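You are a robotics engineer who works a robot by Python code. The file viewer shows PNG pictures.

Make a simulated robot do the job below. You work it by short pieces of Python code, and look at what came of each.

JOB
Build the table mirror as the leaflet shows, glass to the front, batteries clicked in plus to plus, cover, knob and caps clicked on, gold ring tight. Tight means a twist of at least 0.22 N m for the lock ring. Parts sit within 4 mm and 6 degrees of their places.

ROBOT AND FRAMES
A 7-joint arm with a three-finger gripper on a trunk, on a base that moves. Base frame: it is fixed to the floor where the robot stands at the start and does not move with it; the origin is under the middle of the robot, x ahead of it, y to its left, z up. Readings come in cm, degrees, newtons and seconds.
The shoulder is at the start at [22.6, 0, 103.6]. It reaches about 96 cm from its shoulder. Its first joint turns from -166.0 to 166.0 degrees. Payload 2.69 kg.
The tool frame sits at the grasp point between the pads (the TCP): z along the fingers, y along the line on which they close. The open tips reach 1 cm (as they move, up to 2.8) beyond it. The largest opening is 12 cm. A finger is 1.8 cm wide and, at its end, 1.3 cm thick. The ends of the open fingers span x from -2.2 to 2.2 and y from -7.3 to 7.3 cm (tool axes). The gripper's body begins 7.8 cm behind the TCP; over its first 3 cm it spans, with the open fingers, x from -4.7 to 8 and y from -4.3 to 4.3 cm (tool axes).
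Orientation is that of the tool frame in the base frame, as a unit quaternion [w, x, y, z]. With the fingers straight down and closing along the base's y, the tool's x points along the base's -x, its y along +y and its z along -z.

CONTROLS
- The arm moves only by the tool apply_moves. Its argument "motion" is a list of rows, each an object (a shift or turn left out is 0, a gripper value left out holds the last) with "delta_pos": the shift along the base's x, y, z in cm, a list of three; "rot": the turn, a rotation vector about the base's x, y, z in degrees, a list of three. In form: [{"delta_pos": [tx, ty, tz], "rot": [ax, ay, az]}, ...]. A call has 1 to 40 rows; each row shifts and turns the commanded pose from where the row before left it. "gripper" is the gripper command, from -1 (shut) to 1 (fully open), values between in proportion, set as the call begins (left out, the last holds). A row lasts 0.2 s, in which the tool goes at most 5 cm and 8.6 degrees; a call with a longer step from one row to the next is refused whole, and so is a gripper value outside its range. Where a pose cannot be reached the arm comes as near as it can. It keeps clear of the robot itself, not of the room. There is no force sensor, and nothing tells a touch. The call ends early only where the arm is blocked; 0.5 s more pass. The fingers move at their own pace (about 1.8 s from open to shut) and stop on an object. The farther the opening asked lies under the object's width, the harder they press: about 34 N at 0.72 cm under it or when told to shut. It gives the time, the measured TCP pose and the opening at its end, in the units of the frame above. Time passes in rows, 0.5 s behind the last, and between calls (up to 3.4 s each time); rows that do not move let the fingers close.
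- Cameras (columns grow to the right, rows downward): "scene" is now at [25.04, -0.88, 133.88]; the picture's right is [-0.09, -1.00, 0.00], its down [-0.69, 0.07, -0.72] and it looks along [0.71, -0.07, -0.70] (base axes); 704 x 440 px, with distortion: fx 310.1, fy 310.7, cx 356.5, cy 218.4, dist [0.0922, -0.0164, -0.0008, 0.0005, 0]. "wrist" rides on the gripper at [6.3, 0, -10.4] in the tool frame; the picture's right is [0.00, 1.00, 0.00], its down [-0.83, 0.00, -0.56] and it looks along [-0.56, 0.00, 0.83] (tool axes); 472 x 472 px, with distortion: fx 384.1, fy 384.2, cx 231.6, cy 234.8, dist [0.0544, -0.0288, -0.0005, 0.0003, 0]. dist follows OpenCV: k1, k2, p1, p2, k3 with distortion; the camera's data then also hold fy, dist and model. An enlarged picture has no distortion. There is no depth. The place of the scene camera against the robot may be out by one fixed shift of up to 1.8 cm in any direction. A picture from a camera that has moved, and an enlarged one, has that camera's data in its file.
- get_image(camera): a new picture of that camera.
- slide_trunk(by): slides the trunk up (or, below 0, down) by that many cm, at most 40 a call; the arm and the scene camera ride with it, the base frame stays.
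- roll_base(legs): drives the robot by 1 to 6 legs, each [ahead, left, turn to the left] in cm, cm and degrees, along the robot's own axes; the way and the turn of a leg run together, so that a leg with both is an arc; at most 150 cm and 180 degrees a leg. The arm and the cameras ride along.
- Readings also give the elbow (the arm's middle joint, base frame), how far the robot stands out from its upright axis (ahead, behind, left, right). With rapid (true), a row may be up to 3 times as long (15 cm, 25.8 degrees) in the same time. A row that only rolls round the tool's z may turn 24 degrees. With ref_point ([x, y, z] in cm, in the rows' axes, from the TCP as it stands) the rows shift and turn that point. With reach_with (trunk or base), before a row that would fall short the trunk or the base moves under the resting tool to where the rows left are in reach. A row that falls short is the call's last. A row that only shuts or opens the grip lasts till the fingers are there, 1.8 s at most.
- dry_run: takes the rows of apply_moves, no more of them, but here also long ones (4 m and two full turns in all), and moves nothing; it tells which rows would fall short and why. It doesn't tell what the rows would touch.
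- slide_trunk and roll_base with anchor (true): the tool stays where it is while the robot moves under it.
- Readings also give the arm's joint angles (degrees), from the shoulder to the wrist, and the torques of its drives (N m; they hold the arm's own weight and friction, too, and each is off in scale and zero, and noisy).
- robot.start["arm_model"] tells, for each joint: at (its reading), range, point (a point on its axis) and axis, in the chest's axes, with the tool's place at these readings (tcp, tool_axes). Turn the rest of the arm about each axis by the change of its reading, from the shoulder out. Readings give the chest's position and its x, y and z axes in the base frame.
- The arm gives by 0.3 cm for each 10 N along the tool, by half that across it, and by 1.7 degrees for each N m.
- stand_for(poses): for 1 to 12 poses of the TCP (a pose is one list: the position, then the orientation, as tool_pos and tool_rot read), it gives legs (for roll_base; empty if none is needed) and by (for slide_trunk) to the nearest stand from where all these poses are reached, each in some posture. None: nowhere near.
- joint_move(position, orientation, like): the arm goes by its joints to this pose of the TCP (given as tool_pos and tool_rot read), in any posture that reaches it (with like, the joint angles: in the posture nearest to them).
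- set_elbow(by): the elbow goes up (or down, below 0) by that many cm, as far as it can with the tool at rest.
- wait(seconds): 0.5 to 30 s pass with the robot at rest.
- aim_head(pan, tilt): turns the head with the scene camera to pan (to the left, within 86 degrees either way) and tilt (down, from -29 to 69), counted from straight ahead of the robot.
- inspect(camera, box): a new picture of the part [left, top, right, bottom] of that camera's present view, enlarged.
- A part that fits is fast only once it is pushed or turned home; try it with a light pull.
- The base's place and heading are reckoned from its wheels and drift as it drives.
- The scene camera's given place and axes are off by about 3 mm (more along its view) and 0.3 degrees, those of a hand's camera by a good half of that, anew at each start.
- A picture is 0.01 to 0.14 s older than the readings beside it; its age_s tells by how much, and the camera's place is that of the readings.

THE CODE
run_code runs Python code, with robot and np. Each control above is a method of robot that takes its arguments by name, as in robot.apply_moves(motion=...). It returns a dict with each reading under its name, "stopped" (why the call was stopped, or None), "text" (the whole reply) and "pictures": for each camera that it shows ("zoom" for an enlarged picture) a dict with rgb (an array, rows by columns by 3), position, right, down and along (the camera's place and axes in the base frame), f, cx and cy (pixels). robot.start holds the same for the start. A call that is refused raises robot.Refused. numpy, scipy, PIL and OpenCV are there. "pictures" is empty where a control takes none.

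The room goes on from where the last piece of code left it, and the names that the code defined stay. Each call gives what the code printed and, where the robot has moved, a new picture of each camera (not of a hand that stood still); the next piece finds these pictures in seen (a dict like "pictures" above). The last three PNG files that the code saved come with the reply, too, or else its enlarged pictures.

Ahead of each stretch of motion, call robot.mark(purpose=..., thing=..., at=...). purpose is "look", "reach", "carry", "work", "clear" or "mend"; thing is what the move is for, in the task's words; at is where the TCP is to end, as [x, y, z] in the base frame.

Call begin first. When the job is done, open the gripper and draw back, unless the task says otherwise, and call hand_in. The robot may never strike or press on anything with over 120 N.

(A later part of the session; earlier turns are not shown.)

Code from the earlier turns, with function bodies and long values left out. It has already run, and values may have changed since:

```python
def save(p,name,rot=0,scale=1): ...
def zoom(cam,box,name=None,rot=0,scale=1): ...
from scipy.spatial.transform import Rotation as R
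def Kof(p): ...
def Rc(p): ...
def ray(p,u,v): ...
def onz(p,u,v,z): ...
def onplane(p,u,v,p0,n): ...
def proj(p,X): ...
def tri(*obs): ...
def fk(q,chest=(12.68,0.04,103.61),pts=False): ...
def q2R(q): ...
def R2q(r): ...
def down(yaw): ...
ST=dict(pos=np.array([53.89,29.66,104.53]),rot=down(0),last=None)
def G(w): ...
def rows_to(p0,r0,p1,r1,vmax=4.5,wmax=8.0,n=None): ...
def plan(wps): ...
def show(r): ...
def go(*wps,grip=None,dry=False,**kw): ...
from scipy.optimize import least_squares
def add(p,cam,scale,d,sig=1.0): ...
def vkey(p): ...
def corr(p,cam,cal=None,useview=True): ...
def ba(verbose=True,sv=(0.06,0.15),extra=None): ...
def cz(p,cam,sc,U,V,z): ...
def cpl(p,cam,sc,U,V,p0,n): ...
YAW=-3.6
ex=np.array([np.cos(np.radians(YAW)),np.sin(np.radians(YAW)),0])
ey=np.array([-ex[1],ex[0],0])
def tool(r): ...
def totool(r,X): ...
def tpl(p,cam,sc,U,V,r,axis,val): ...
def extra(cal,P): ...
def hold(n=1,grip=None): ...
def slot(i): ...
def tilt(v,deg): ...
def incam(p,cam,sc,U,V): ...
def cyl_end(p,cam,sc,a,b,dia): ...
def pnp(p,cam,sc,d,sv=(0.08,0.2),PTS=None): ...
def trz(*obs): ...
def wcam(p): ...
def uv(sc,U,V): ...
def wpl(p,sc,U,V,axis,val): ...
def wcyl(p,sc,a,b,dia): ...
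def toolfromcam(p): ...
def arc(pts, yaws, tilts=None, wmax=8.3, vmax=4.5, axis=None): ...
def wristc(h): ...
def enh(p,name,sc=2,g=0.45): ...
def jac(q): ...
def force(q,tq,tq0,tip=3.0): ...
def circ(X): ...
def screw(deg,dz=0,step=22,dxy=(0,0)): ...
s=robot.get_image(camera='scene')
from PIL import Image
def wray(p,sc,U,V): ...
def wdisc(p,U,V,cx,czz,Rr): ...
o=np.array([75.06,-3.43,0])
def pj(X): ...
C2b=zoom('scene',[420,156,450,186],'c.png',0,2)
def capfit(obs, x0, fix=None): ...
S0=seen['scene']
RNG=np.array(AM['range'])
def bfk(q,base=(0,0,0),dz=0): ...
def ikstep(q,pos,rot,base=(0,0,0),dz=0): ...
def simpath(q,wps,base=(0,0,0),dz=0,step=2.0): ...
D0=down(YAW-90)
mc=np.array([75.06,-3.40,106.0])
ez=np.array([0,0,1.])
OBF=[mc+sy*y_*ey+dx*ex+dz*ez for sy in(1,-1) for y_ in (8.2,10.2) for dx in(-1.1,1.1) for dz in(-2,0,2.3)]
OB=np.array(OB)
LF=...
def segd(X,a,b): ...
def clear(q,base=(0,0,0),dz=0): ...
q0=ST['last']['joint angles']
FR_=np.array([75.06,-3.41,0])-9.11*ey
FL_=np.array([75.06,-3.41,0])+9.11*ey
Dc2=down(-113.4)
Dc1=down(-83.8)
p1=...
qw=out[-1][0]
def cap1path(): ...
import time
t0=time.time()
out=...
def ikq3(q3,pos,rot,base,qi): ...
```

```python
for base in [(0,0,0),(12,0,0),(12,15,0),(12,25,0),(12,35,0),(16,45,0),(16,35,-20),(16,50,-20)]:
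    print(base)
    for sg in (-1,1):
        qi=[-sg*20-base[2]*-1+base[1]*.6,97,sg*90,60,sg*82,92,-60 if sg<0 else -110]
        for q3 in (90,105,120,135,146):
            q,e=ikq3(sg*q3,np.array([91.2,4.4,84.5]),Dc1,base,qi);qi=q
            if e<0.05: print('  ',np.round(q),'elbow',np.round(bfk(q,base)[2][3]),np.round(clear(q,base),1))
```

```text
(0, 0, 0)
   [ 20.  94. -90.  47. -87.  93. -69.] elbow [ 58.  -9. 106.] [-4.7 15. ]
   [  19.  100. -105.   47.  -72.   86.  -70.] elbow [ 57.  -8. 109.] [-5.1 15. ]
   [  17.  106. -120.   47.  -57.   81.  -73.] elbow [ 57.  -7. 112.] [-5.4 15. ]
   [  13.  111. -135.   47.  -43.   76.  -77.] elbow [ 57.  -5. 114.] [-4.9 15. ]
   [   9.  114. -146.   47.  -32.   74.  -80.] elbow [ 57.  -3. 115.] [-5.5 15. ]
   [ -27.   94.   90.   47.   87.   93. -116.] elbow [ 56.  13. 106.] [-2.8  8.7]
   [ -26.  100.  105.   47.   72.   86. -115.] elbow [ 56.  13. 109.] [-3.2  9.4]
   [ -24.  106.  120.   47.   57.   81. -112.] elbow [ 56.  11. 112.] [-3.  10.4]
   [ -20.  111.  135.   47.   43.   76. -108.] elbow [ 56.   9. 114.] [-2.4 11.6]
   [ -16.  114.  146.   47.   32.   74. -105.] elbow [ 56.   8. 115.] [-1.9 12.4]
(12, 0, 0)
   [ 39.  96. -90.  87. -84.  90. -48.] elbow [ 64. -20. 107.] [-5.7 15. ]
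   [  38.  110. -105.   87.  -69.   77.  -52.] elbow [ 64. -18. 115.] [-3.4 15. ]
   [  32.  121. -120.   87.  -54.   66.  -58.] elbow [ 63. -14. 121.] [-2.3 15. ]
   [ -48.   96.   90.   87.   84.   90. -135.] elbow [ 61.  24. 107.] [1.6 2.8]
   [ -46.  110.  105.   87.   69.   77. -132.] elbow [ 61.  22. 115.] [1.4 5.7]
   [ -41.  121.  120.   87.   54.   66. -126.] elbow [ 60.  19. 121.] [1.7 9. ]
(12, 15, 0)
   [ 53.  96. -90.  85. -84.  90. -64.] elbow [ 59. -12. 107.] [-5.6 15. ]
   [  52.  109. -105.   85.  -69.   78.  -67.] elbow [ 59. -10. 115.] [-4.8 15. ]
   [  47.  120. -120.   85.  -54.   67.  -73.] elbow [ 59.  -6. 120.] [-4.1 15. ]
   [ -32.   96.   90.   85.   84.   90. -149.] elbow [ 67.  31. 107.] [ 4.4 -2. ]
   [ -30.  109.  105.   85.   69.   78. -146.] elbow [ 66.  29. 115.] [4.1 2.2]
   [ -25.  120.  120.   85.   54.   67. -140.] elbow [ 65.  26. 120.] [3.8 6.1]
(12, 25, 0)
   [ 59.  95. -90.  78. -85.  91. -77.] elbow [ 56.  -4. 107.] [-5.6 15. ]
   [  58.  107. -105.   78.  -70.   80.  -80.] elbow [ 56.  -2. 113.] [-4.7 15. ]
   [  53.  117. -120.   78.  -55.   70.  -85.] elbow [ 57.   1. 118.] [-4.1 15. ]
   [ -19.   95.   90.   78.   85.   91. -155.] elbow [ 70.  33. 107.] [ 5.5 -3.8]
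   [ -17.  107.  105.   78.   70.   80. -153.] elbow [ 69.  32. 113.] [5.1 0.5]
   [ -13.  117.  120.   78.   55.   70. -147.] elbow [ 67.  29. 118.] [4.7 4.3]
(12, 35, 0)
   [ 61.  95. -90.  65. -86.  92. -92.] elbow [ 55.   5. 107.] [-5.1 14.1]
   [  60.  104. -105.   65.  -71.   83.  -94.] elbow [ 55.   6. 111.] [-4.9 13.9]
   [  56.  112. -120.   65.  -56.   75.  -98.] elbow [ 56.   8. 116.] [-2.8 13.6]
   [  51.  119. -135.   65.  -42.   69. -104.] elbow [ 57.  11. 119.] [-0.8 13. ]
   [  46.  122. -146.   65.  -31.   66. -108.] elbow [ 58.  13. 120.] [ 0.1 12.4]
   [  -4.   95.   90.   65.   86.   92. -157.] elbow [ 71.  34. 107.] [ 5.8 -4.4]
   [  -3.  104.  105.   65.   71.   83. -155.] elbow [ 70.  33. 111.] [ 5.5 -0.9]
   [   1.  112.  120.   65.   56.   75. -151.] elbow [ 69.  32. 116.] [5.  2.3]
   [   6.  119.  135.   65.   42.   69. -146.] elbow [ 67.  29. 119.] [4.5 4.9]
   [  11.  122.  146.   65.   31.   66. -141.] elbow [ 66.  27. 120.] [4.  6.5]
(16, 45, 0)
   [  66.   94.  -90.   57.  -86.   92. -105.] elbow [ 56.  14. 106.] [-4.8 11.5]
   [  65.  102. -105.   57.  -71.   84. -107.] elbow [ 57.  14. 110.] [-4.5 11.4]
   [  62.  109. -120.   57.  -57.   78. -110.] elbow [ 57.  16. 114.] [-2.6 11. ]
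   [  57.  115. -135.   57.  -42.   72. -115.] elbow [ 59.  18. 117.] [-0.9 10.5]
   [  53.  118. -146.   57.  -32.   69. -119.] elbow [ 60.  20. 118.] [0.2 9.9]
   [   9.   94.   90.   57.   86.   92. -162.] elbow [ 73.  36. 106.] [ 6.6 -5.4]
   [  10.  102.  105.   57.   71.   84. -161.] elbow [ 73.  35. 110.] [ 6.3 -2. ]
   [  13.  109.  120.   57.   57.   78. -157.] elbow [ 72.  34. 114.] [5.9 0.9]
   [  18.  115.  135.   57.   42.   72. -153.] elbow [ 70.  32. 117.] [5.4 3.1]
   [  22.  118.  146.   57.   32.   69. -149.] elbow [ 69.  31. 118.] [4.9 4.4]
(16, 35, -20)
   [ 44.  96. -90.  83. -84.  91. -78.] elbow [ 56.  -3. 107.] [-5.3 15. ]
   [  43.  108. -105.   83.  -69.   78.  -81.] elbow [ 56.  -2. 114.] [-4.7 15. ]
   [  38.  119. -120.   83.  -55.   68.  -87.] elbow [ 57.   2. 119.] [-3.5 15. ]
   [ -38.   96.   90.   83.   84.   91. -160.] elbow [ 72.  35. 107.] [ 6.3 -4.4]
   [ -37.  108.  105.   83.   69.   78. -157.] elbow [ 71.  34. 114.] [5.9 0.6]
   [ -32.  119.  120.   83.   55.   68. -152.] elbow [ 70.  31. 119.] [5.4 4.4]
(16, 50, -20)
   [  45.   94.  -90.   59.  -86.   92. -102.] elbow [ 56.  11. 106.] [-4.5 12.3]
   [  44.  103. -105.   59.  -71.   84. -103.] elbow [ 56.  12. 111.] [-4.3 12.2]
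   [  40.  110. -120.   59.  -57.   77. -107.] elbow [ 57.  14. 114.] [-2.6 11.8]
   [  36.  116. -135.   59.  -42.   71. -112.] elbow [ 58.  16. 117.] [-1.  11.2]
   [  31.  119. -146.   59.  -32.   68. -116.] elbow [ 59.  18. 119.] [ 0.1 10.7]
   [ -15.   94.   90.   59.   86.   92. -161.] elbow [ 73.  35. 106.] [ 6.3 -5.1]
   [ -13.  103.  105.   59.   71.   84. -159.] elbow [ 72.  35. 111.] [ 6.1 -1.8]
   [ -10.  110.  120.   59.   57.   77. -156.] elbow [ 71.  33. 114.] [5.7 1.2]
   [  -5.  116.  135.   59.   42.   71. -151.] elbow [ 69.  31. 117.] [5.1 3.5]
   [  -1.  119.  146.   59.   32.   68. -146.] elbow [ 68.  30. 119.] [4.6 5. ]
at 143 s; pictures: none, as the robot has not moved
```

```python
print('corner',cz(S0,'s',1,478,266,80.0),cz(s['pictures']['scene'],'s',2,955,528,80.0))
tc=np.array([55.6,-28.5])
def tdist(b):
    d=np.array(b[:2])-tc;u=d@ex[:2];v=d@ey[:2];return np.hypot(min(u,0),min(v,0))
for base in [(20,-15,0),(20,-25,0),(20,-25,20),(20,-35,0),(22,-35,15),(22,-45,15),(28,-50,15),(28,-50,30),(25,50,-20),(26,60,-30),(25,45,0)]:
    print(base,'table',round(tdist(base),1));qi=[20+base[2]+base[1]*.6,97,-90,60,-82,92,-60]
    for q3 in (-90,-105,-120,-135,-146):
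        q,e=ikq3(q3,np.array([91.2,4.4,84.5]),Dc1,base,qi);qi=q
        if e<0.05: print('  ',np.round(q),'elbow',np.round(bfk(q,base)[2][3]),np.round(clear(q,base),1))
```

```text
corner [ 54.83 -27.63  80.  ] [ 55.29 -27.62  80.  ]
(20, -15, 0) table 36.4
   [ 28.  97. -90.  98. -83.  89. -26.] elbow [ 76. -28. 108.] [ 2.5 15. ]
   [  25.  114. -105.   98.  -68.   73.  -30.] elbow [ 74. -26. 117.] [ 3.4 15. ]
(20, -25, 0) table 35.7
   [ 13.  96. -90.  87. -84.  90. -22.] elbow [ 78. -29. 107.] [ 4.3 15. ]
   [  11.  110. -105.   87.  -69.   77.  -25.] elbow [ 77. -28. 115.] [ 4.2 15. ]
   [   6.  121. -120.   87.  -54.   66.  -31.] elbow [ 74. -25. 121.] [ 4.1 15. ]
(20, -25, 20) table 35.7
   [ 43.  97. -90.  93. -83.  90. -26.] elbow [ 75. -28. 108.] [ 2.2 15. ]
   [  41.  112. -105.   93.  -68.   75.  -30.] elbow [ 74. -26. 116.] [ 2.8 15. ]
   [  36.  124. -120.   93.  -53.   64.  -37.] elbow [ 72. -23. 122.] [ 2.9 15. ]
(20, -35, 0) table 36.2
   [ -3.  95. -90.  71. -85.  92. -22.] elbow [ 78. -29. 107.] [ 4.2 15. ]
   [  -5.  105. -105.   71.  -70.   81.  -24.] elbow [ 77. -29. 112.] [ 3.8 15. ]
   [  -9.  114. -120.   71.  -56.   73.  -28.] elbow [ 75. -27. 117.] [ 3.9 15. ]
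   [ -15.  121. -135.   71.  -41.   66.  -35.] elbow [ 73. -24. 120.] [ 3.2 15. ]
(22, -35, 15) table 34.2
   [ 22.  96. -90.  84. -84.  91. -19.] elbow [ 80. -30. 107.] [ 5.3 15. ]
   [  20.  109. -105.   84.  -69.   78.  -22.] elbow [ 78. -29. 114.] [ 5. 15.]
   [  15.  120. -120.   84.  -55.   68.  -28.] elbow [ 76. -26. 120.] [ 4.8 15. ]
(22, -45, 15) table 37.4
   [  5.  95. -90.  65. -86.  92. -21.] elbow [ 79. -29. 107.] [ 4.5 15. ]
   [   4.  104. -105.   65.  -71.   83.  -23.] elbow [ 78. -29. 111.] [ 4. 15.]
   [   0.  112. -120.   65.  -56.   75.  -27.] elbow [ 76. -28. 116.] [ 3.8 15. ]
   [  -5.  119. -135.   65.  -42.   69.  -33.] elbow [ 74. -25. 119.] [ 3.4 15. ]
   [ -10.  122. -146.   65.  -31.   66.  -37.] elbow [ 72. -24. 120.] [ 2.5 15. ]
(28, -50, 15) table 35.0
   [ -1.  95. -90.  67. -86.  92. -13.] elbow [ 83. -31. 107.] [ 7.7 15. ]
   [  -2.  104. -105.   67.  -71.   82.  -15.] elbow [ 82. -30. 112.] [ 7.1 15. ]
   [  -6.  113. -120.   67.  -56.   74.  -19.] elbow [ 80. -29. 116.] [ 6.6 15. ]
   [ -11.  119. -135.   67.  -42.   68.  -25.] elbow [ 78. -27. 119.] [ 5.5 15. ]
   [ -16.  123. -146.   67.  -31.   65.  -30.] elbow [ 76. -26. 121.] [ 4.5 15. ]
(28, -50, 30) table 35.0
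   [ 23.  95. -90.  75. -85.  91. -14.] elbow [ 83. -31. 107.] [ 7.3 15. ]
   [  21.  106. -105.   75.  -70.   80.  -17.] elbow [ 81. -30. 113.] [ 6.7 15. ]
   [  17.  116. -120.   75.  -55.   71.  -22.] elbow [ 79. -28. 118.] [ 6.3 15. ]
   [  11.  123. -135.   75.  -41.   65.  -28.] elbow [ 77. -26. 121.] [ 5. 15.]
(25, 50, -20) table 35.5
   [ 61.  96. -90.  82. -84.  91. -95.] elbow [ 55.   7. 107.] [-5.2 13.5]
   [  60.  108. -105.   82.  -69.   78.  -98.] elbow [ 56.   9. 114.] [-3.3 13.4]
   [  55.  119. -120.   82.  -55.   68. -104.] elbow [ 58.  12. 119.] [-0.7 13. ]
(26, 60, -30) table 35.1
   [  48.   95.  -90.   68.  -86.   92. -107.] elbow [ 56.  14. 107.] [-4.9 11.2]
   [  47.  105. -105.   68.  -71.   82. -109.] elbow [ 57.  15. 112.] [-3.8 11.1]
   [  43.  113. -120.   68.  -56.   74. -113.] elbow [ 58.  17. 116.] [-1.5 10.8]
   [  37.  120. -135.   68.  -42.   68. -119.] elbow [ 60.  20. 119.] [ 0.4 10.2]
   [  32.  123. -146.   68.  -31.   64. -124.] elbow [ 62.  22. 121.] [1.6 9.8]
(25, 45, 0) table 35.2
   [ 83.  96. -90.  80. -85.  91. -99.] elbow [ 55.  10. 107.] [-5.  12.8]
   [  81.  108. -105.   80.  -70.   79. -102.] elbow [ 56.  11. 114.] [-3.1 12.7]
   [  77.  118. -120.   80.  -55.   69. -107.] elbow [ 58.  14. 119.] [-0.8 12.3]
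at 143 s; pictures: none, as the robot has not moved
```

```python
robot.mark(purpose='clear',thing='mirror',at=[74.55,-10.5,114.8])
r=hold(1,grip=3.1)
robot.mark(purpose='reach',thing='cap',at=[80.1,-25.25,84.5])
side=np.array([74.58,-10.3,114.8])
save_=dict(ST);ST['pos']=side;w=arc([[75.4,-18,112.3],[78.8,-24.5,103],[80.05,-25.22,91.0]],(YAW-90,-113.5),vmax=4.0);ST.update(save_)
path=[(side,None,dict(n=3)),*w]
d=robot.dry_run(motion=plan(path)[0])['text'];print(d)
if d.startswith('every'):
    r=go(*path)
    Wc3=zoom('wrist',[176,50,296,170],'a.png',0,2);enh(Wc3,'a.png',2,0.55)
    Sc3=zoom('scene',[270,35,420,160],'b.png',0,2)
```

```text
t 143.3 pos [75.09, -3.41, 113.56] err [ 0.15 -0.   -0.09] roterr [0.08 0.08 0.04] grip 3.06 stopped None
  q [46.2, 120.4, -75.5, 72.1, -63.5, 111.2, -51.5] tq [-0.21, 16.05, 6.09, -2.16, 0.03, -0.14, 0.02] elbow [46.06, -20.02, 122.47] chest [12.63, 0.05, 103.57]
every row is in reach
t 146.2 pos [80.13, -25.26, 91.03] err [ 0.08 -0.04  0.03] roterr [-0.06  0.1  -0.17] grip 3.06 stopped None
  q [58.0, 100.8, -88.5, 67.5, -80.6, 95.6, -56.2] tq [-0.22, 19.5, 7.14, -0.87, 0.09, -0.08, 0.03] elbow [44.38, -28.08, 110.41] chest [12.62, 0.06, 103.58]
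at 146 s; pictures: scene, wrist, a.png, b.png
```

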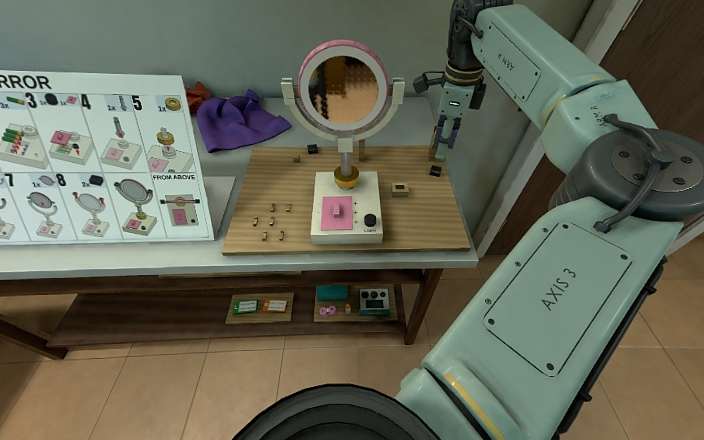

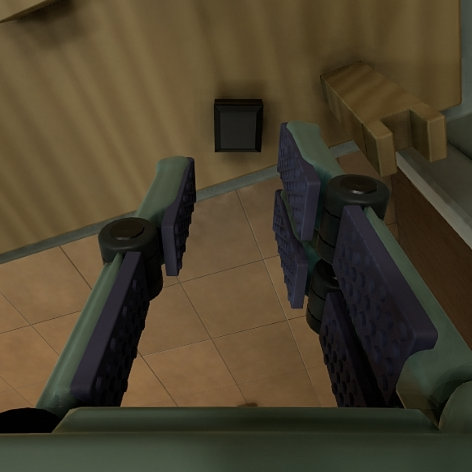

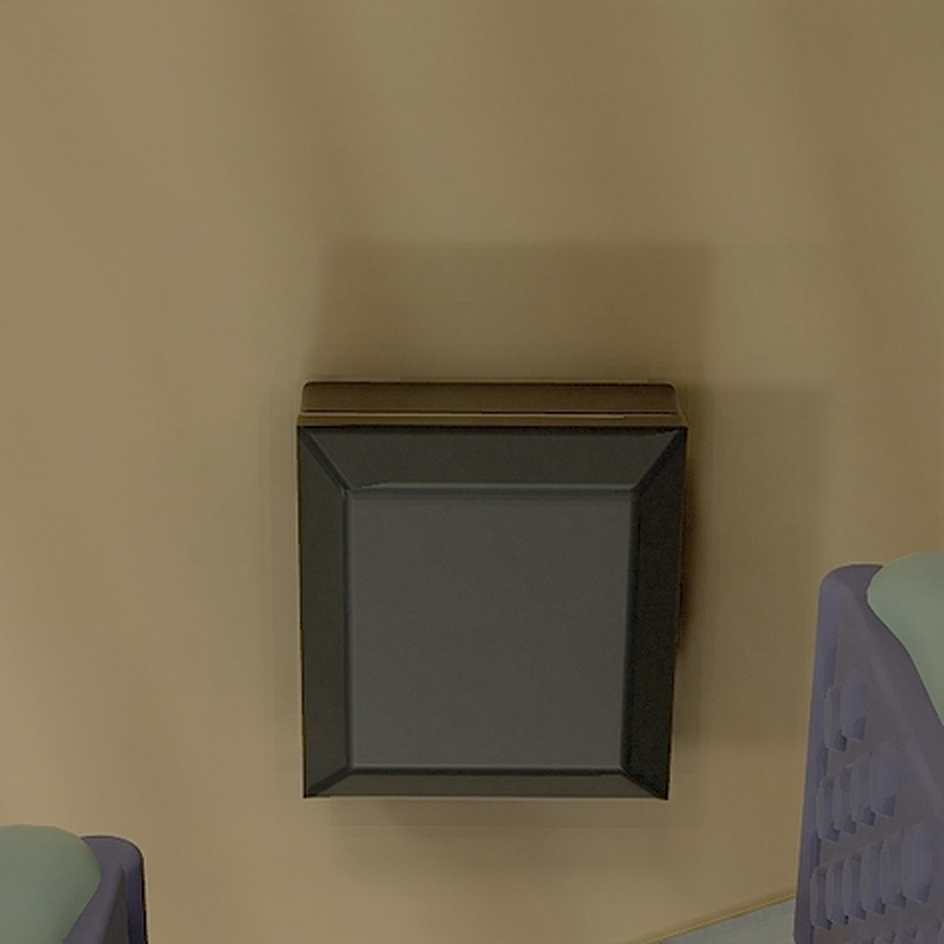

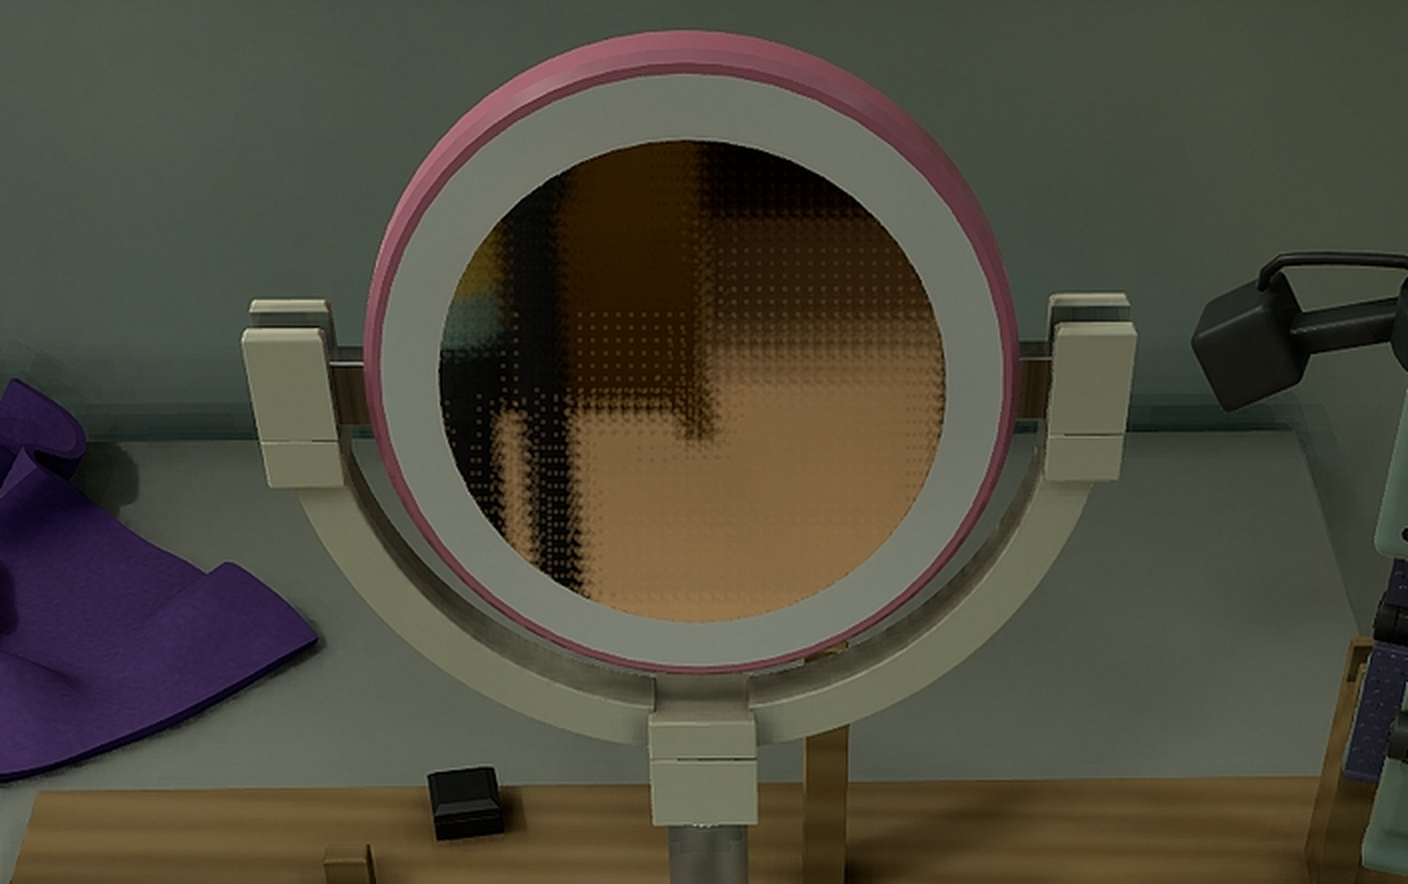

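```python
for zt in (8.15,8.3,8.45):
    c=np.array([wpl(Wc3,2,U,V,2,zt) for U,V in [(296,425),(688,428),(669,800),(303,798)]]);print(zt,c.mean(0),np.round(np.linalg.norm(np.diff(np.r_[c,c[:1]],axis=0),axis=1),3))
print(c, 'yaw',np.degrees(np.arctan2(c[1,0]-c[0,0]+c[2,0]-c[3,0],c[1,1]-c[0,1]+c[2,1]-c[3,1])))
print(toolfromcam(Wc3)[0])
print('stand top',wpl(seen['wrist'],1,377,137,2,0.9),wpl(seen['wrist'],1,381,177,2,0.9),'foot',wpl(seen['wrist'],1,320,77,2,9.35))
for k,(U,V),(U2,V2) in (('FL',(296,425),(565,459)),('BL',(688,428),(614,274)),('BR',(669,800),(904,336)),('FR',(303,798),(858,521))):
    print(k,trz((Wc3,'w',2,U,V),(C2b,'s',2,U2,V2)))
Sc4=zoom('scene',[415,135,465,185],'b.png',0,2)
print('tip single',wpl(seen['wrist'],1,191,157,0,0.9),'tip double',wpl(seen['wrist'],1,283,122,0,2.2))
```

```text
8.15 [0.12 0.15 8.15] [2.38 2.38 2.39 2.39]
8.3 [0.07 0.15 8.3 ] [2.4 2.4 2.4 2.4]
8.45 [0.02 0.15 8.45] [2.42 2.42 2.42 2.42]
[[ 1.24 -1.05  8.45]
 [ 1.22  1.37  8.45]
 [-1.2   1.35  8.45]
 [-1.18 -1.07  8.45]] yaw -0.438074658984393
[ 80.09 -25.18  90.9 ]
stand top [2.28 4.27 0.9 ] [0.94 4.69 0.9 ] foot [2.27 4.13 9.35]
FL (array([ 79.62, -23.67,  82.67]), array([0.08, 0.08]))
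BL (array([ 81.82, -24.62,  82.68]), array([0.07, 0.07]))
BR (array([ 80.86, -26.82,  82.68]), array([0.07, 0.07]))
FR (array([ 78.66, -25.85,  82.69]), array([0.07, 0.07]))
tip single [ 0.9  -1.66  2.74] tip double [2.2  1.61 2.67]
at 146 s; pictures: b.png
```

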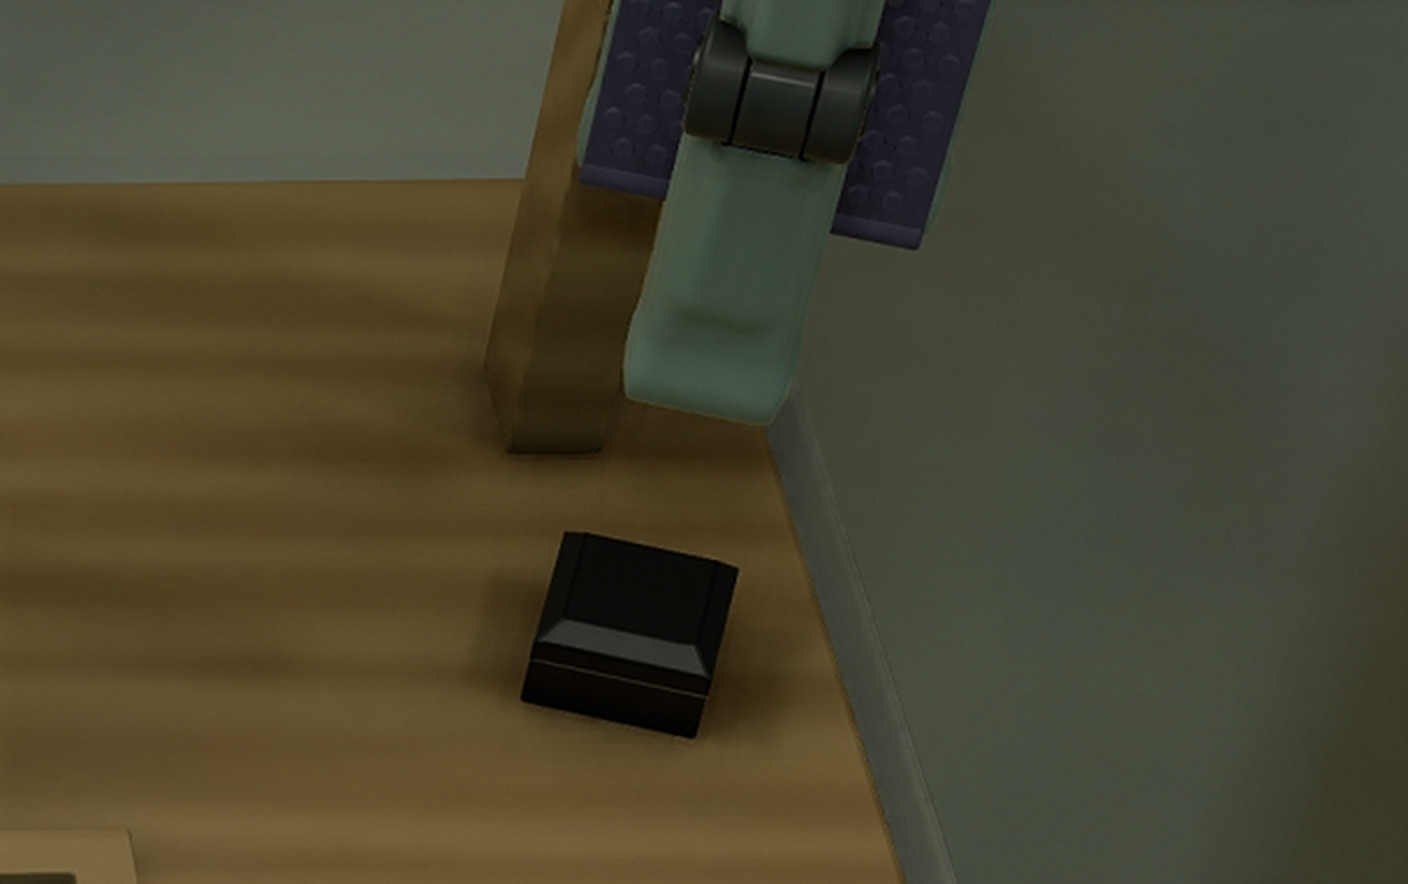

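```python
g=ST['pos']+ST['rot'].apply([0.07,0.12,0]);g[2]=84.56;print(g)
robot.mark(purpose='reach',thing='cap',at=g.round(2).tolist())
r=go(([g[0],g[1],85.8],down(-113.2),dict(n=2)),(g,None,dict(n=2)))
T0c=np.array(r['joint torques'])
r=hold(1,grip=1.4)
Wc4=zoom('wrist',[176,110,296,230],'a.png',0,2);enh(Wc4,'a.png',2,0.55)
Sc5=zoom('scene',[415,140,465,190],'b.png',0,2);enh(Sc5,'b.png',2,0.55)
```

```text
[ 80.19 -25.2   84.56]
t 147.5 pos [80.31, -25.28, 84.48] err [ 0.12 -0.08 -0.08] roterr [-0.06  0.1   0.1 ] grip 3.06 stopped None
  q [58.4, 96.1, -91.7, 69.5, -83.8, 90.6, -55.9] tq [0.24, 19.89, 7.93, -0.32, -0.07, -0.2, 0.12] elbow [44.51, -28.87, 107.34] chest [12.63, 0.05, 103.57]
t 148.2 pos [80.26, -25.29, 84.47] err [ 0.07 -0.09 -0.09] roterr [-0.06  0.1   0.1 ] grip 2.41 stopped None
  q [58.5, 96.1, -91.7, 69.6, -83.8, 90.6, -55.9] tq [-0.38, 20.24, 8.03, -0.34, 0.01, -0.1, 0.06] elbow [44.19, -28.45, 107.34] chest [12.63, 0.05, 103.57]
at 148 s; pictures: scene, wrist, a.png, b.png
```

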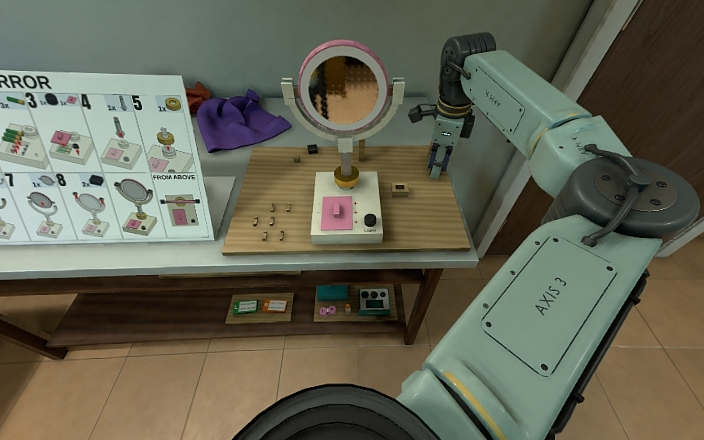

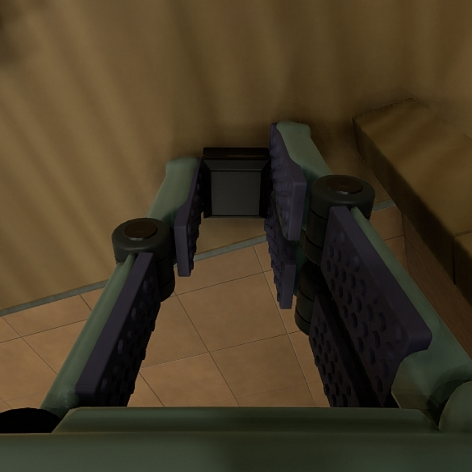

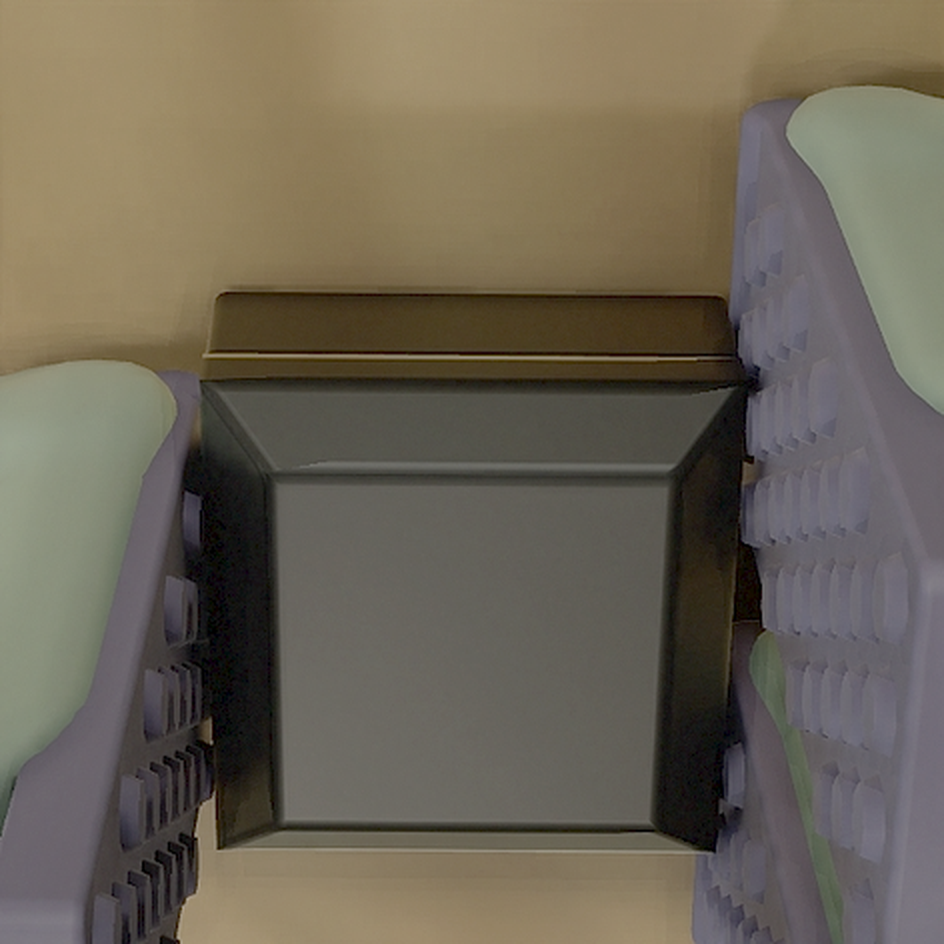

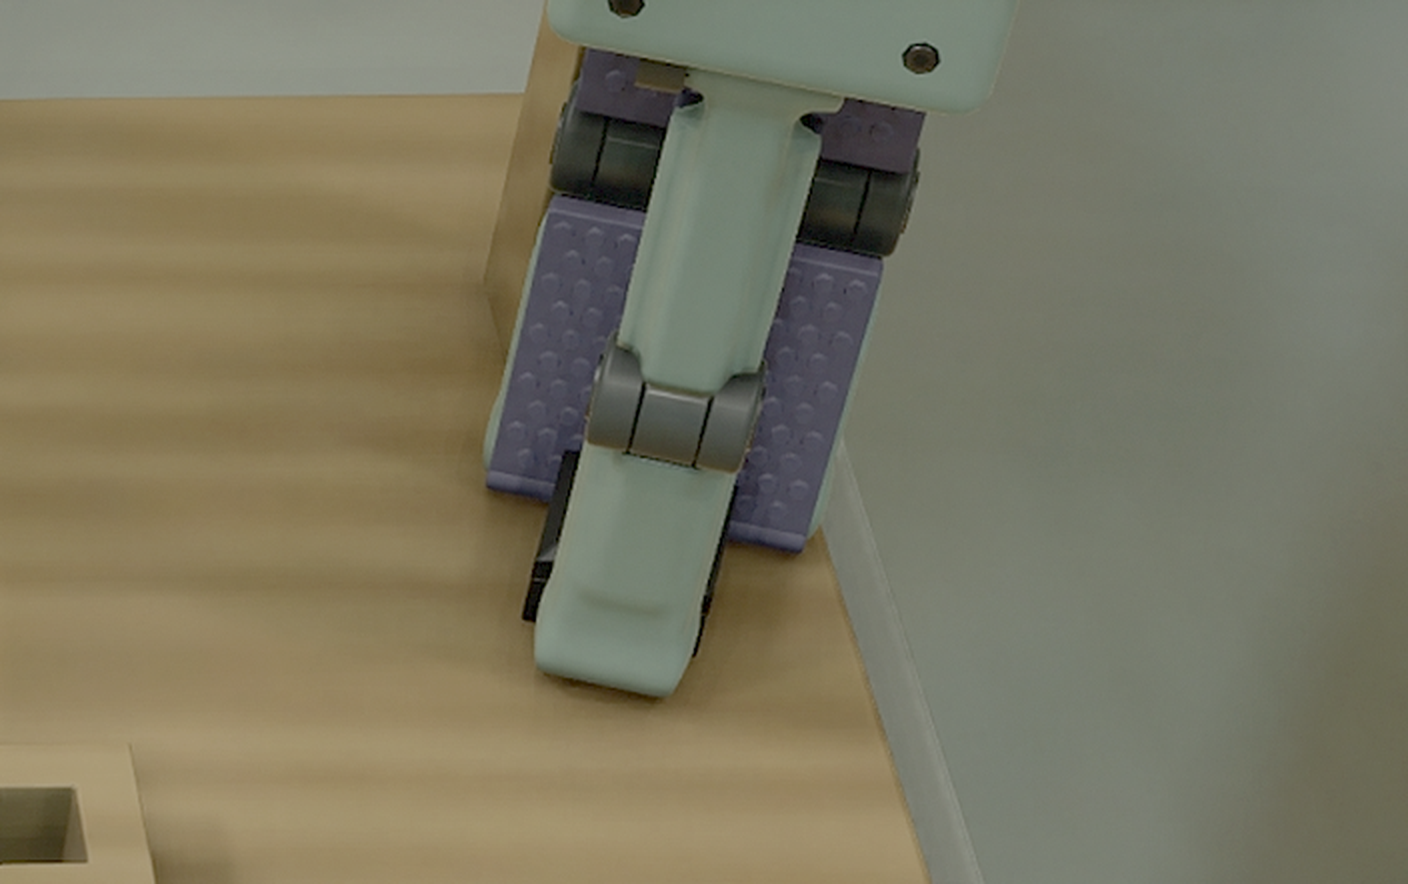

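```python
for zt in (1.7,1.8,1.9):
    c=np.array([wpl(Wc4,2,U,V,2,zt) for U,V in [(199,379),(747,384),(715,853),(217,849)]]);print(zt,c.mean(0),np.round(np.linalg.norm(np.diff(np.r_[c,c[:1]],axis=0),axis=1),3))
robot.mark(purpose='carry',thing='cap',at=[74.47,-12.5,109.8])
up=ST['pos']+[-0.1,0,5.5]
save_=dict(ST);ST['pos']=up;w=arc([[79.6,-24.6,97],[77.9,-21.3,106.5],[75.4,-15.8,112.2],[74.45,-12.5,112.1]],(-113.2,YAW-90),vmax=3.8);ST.update(save_)
path=[(up,None,dict(n=2)),*w]
o_=simpath(ST['last']['joint angles'],[(a[0],a[1] or ST['rot']) if a[1] is None else (a[0],a[1]) for a in path]);print(np.min([clear(q) for q,e in o_],0))
d=robot.dry_run(motion=plan(path)[0])['text'];print(d)
if d.startswith('every'):
    r=go(*path);T0c=np.array(r['joint torques'])
    Wc5=zoom('wrist',[176,100,296,220],'a.png',0,2);enh(Wc5,'a.png',2,0.7)
    Sc6=zoom('scene',[380,55,420,105],'b.png',0,2);enh(Sc6,'b.png',2,0.7)
```

```text
1.7 [ 0.08 -0.03  1.7 ] [2.37 2.37 2.37 2.38]
1.8 [ 0.03 -0.03  1.8 ] [2.39 2.39 2.39 2.39]
1.9 [-0.02 -0.03  1.9 ] [2.41 2.41 2.41 2.41]
[ 4.57 31.4 ]
every row is in reach
t 150.8 pos [74.67, -12.61, 112.05] err [ 0.22 -0.11 -0.05] roterr [-0.01 -0.16  0.04] grip 2.41 stopped None
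  q [55.2, 117.5, -74.4, 72.5, -66.7, 111.4, -60.8] tq [-0.22, 15.58, 6.61, -2.75, 0.05, -0.03, -0.04] elbow [43.21, -24.11, 120.9] chest [12.63, 0.03, 103.57]
at 151 s; pictures: scene, wrist, a.png, b.png
```

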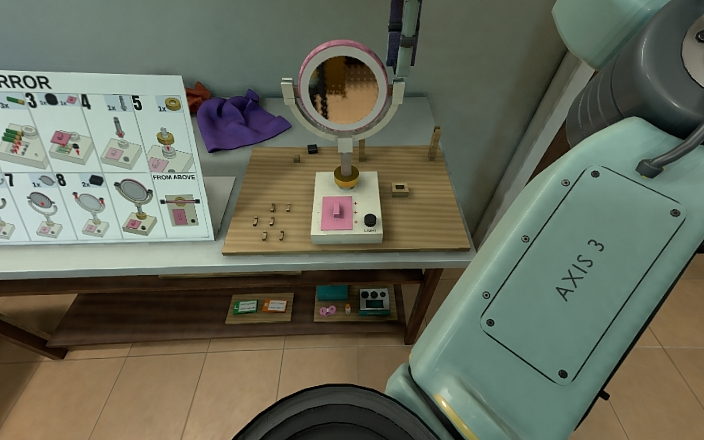

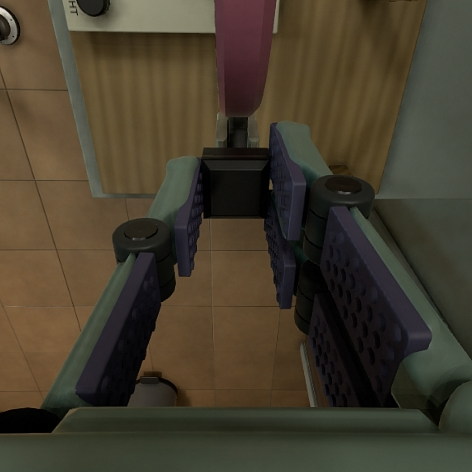

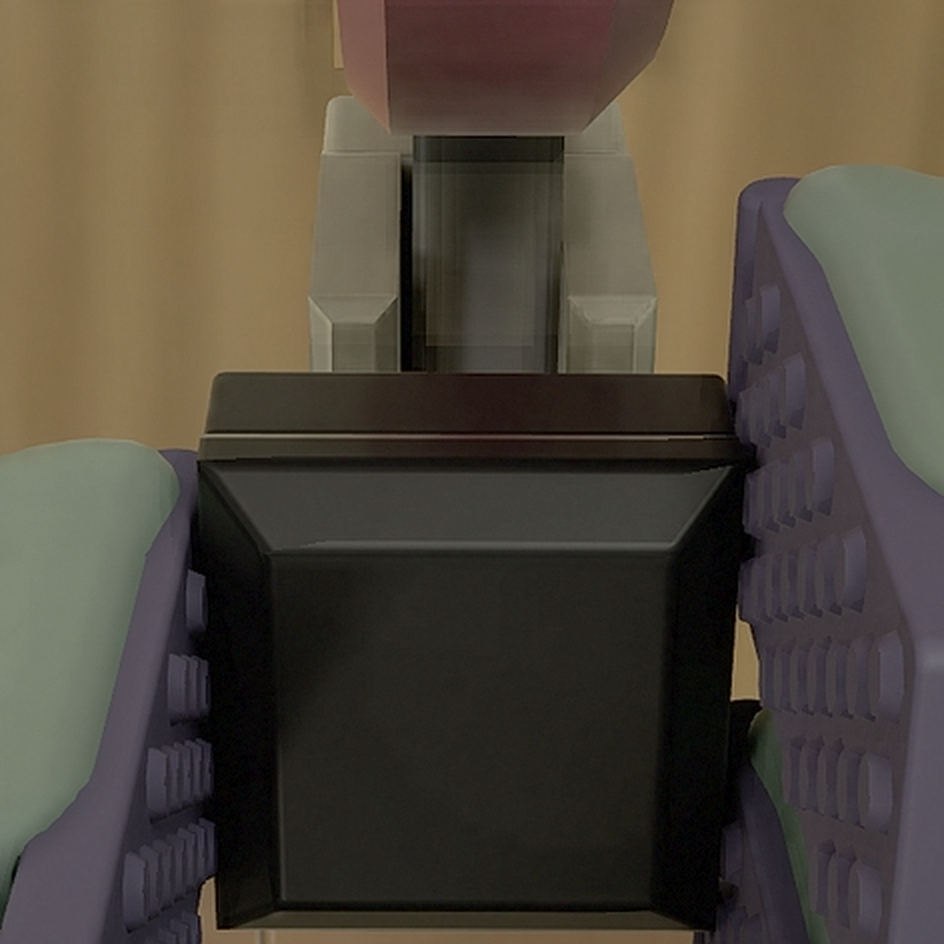

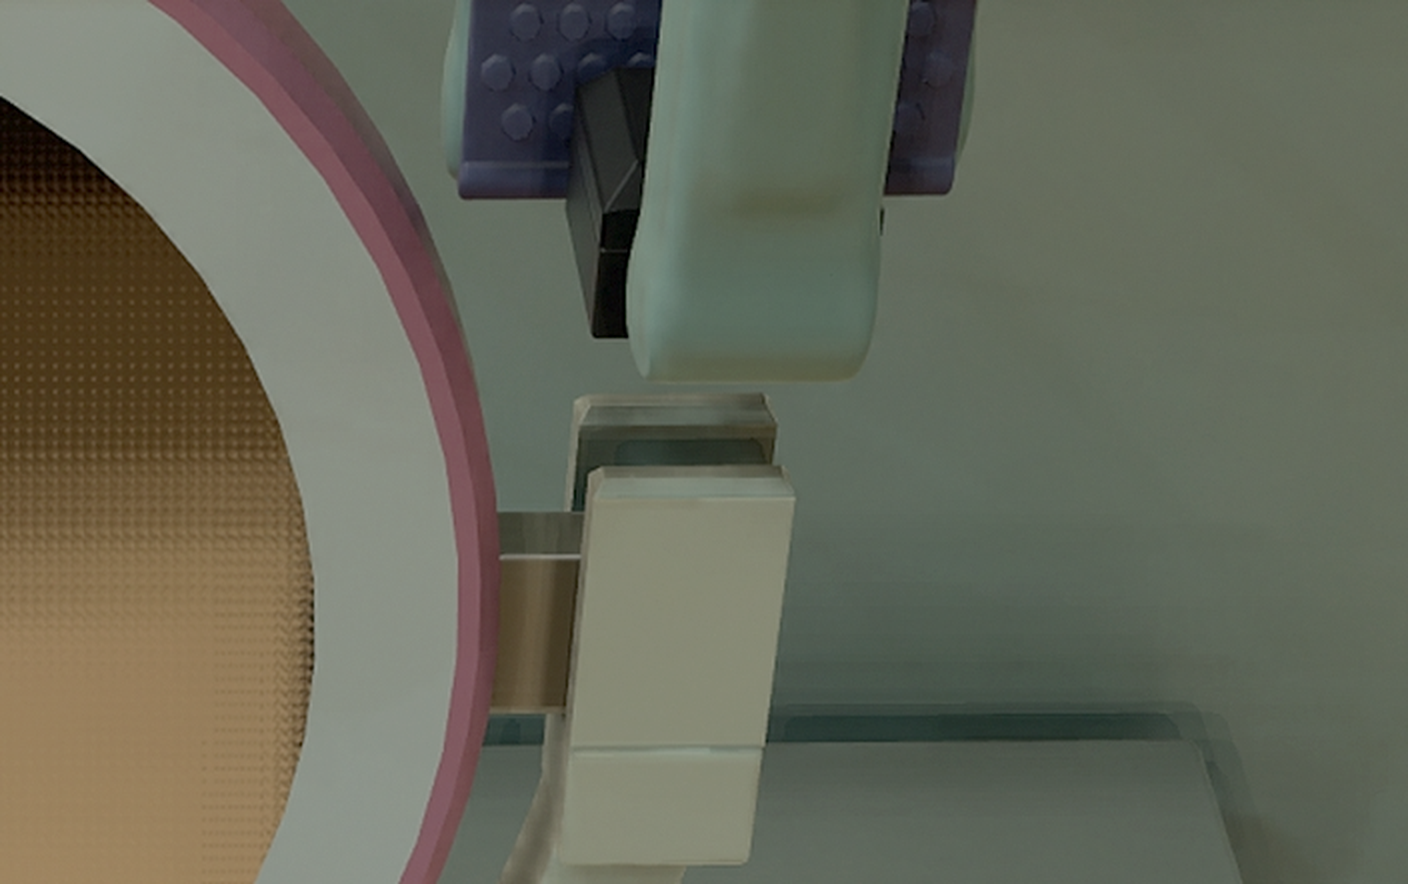

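```python
for zt in (4.35,4.45,4.55):
    a,b=wpl(Wc5,2,309,297,2,zt),wpl(Wc5,2,657,297,2,zt);print('fork',zt,(a+b)/2,np.linalg.norm(a-b))
a,b=wpl(Wc5,2,321,153,2,6.85),wpl(Wc5,2,633,155,2,6.85);print('fork seam',(a+b)/2,np.linalg.norm(a-b))
for zt in (2.75,2.85):
    a,b=wpl(Wc5,2,213,373,2,zt),wpl(Wc5,2,727,375,2,zt);print('cap',zt,(a+b)/2,np.linalg.norm(a-b))
c=np.array([wpl(Wc5,2,U,V,2,1.76) for U,V in [(197,459),(747,461),(715,931),(217,928)]]);print(c.mean(0),np.round(np.linalg.norm(np.diff(np.r_[c,c[:1]],axis=0),axis=1),3))
a=cpl(Sc6,'s',2,591,338,o-1.24*ex,ex);print('cap FL',(a-o)@ey,a[2]);a=cpl(Sc6,'s',2,885,210,o-1.24*ex,ex);print('cap FR top',(a-o)@ey,a[2])
a=np.array([cpl(Sc6,'s',2,U,V,o-0.9*ex,ex) for U,V in [(594,500),(795,498)]]);print('fork',(a-o)@ey,a[:,2])
```

```text
fork 4.35 [1.05 0.06 4.35] 1.7725684695891237
fork 4.45 [1.01 0.06 4.45] 1.784412440739053
fork 4.55 [0.98 0.06 4.55] 1.7962564118889826
fork seam [1.01 0.05 6.85] 1.805973062733069
cap 2.75 [ 1.25 -0.02  2.75] 2.3728288743132935
cap 2.85 [ 1.21 -0.02  2.85] 2.3905815995347126
[ 0.05 -0.03  1.76] [2.39 2.39 2.38 2.38]
cap FL -7.9838559502712965 109.20029800285873
cap FR top -10.39518117594574 110.28298466227888
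fork [-8.2  -9.99] [107.57 107.58]
at 151 s; pictures: none, as the robot has not moved
```

```python
g=ST['pos']+0.085*ex+0.07*ey;print(g)
robot.mark(purpose='carry',thing='cap',at=[round(g[0],2),round(g[1],2),110.1])
r=go(([g[0],g[1],110.9],None,dict(n=1)),([g[0],g[1],110.1],None,dict(n=2)))
print('F',force(r['joint angles'],r['joint torques'],T0c,2.8))
Wc6=zoom('wrist',[176,100,296,220],'a.png',0,2);enh(Wc6,'a.png',2,0.7)
Sc7=zoom('scene',[380,55,420,105],'b.png',0,2);enh(Sc7,'b.png',2,0.7)
```

```text
[ 74.54 -12.44 112.1 ]
t 151.6 pos [74.57, -12.49, 110.09] err [ 0.03 -0.05 -0.01] roterr [-0.01 -0.16  0.04] grip 2.41 stopped None
  q [56.0, 115.9, -75.0, 75.3, -67.3, 109.6, -59.8] tq [0.14, 16.05, 6.99, -2.13, 0.0, -0.25, 0.1] elbow [43.08, -24.51, 120.34] chest [12.63, 0.04, 103.57]
F [-0.76 -0.11 -0.79]
at 152 s; pictures: scene, wrist, a.png, b.png
```

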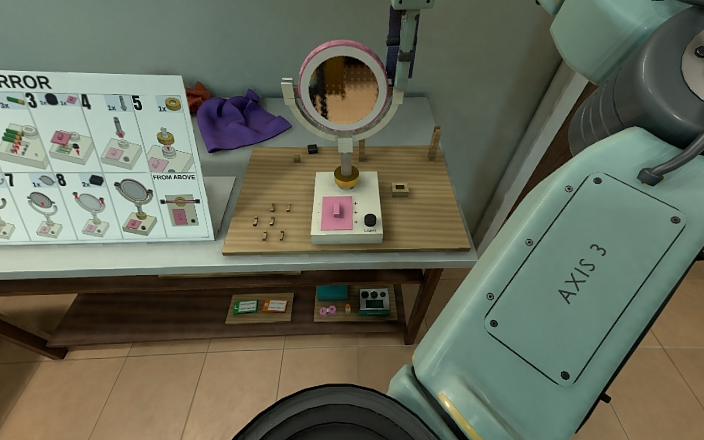

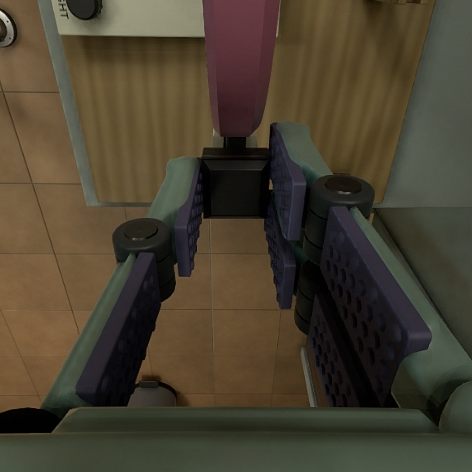

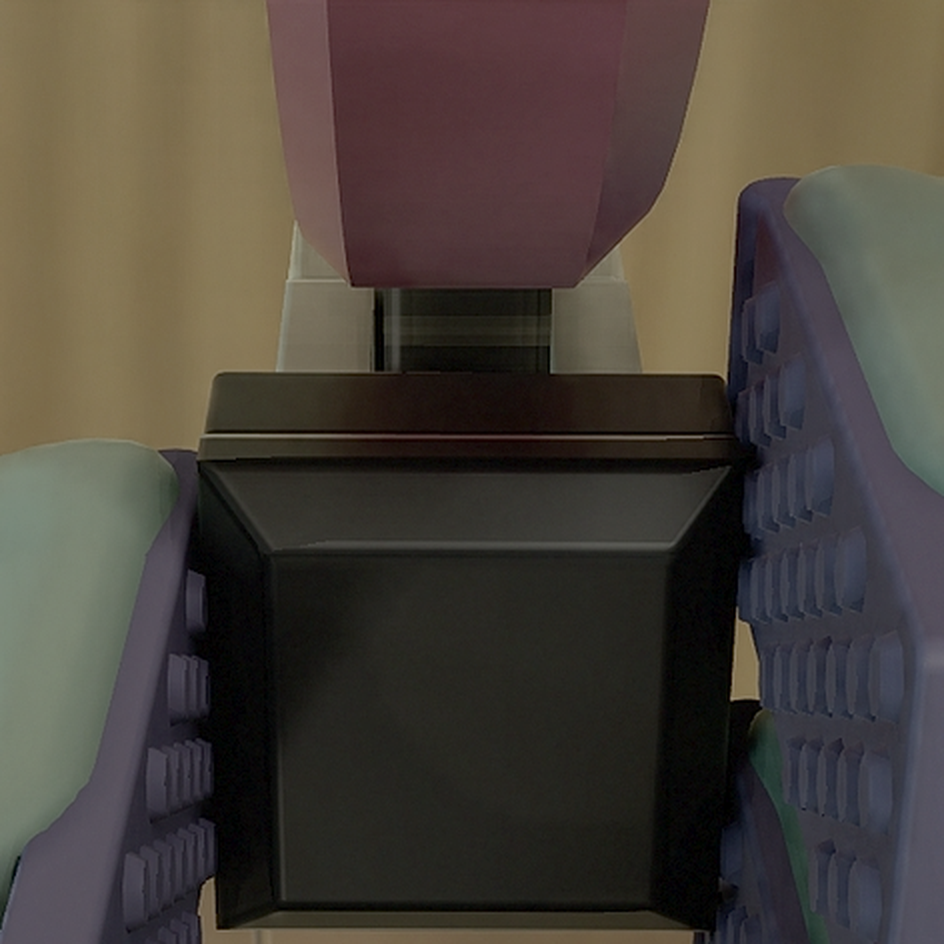

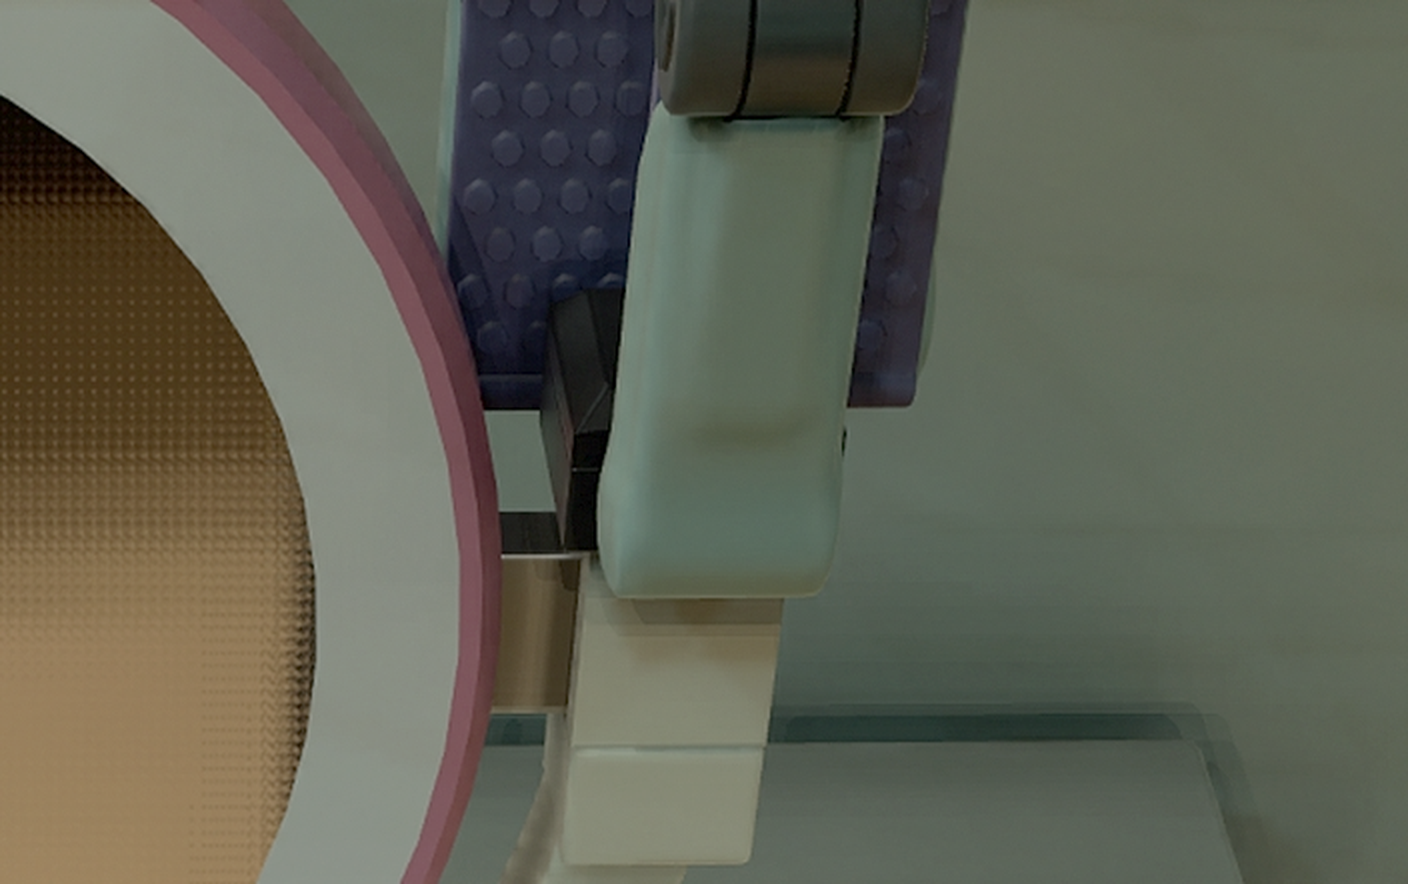

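```python
Bs0=zoom('scene',[300,160,400,250])
g=ST['pos']-0.03*ex
robot.mark(purpose='work',thing='cap',at=[round(g[0],2),round(g[1],2),109.8])
r=go(([g[0],g[1],109.15],None,dict(n=4)))
print('F',force(r['joint angles'],r['joint torques'],T0c,2.8))
Wc7=zoom('wrist',[176,100,296,220],'a.png',0,2);enh(Wc7,'a.png',2,0.7)
Sc8=zoom('scene',[380,55,420,105],'b.png',0,2);enh(Sc8,'b.png',2,0.7)
Bs1=zoom('scene',[300,160,400,250])
Image.fromarray(np.vstack([Bs0['rgb'],Bs1['rgb']]).astype('uint8')).save('c.png')
```

```text
t 152.7 pos [74.66, -12.79, 109.65] err [ 0.15 -0.36  0.5 ] roterr [-0.25 -0.24 -0.05] grip 2.41 stopped None
  q [56.4, 115.6, -75.2, 76.1, -67.8, 109.1, -59.5] tq [-3.24, 12.42, 4.84, 0.29, 1.31, -1.02, 0.03] elbow [43.51, -24.82, 119.95] chest [12.45, -0.0, 103.63]
F [-1.04 -6.12  9.15]
at 153 s; pictures: scene, wrist, a.png, b.png, c.png
```

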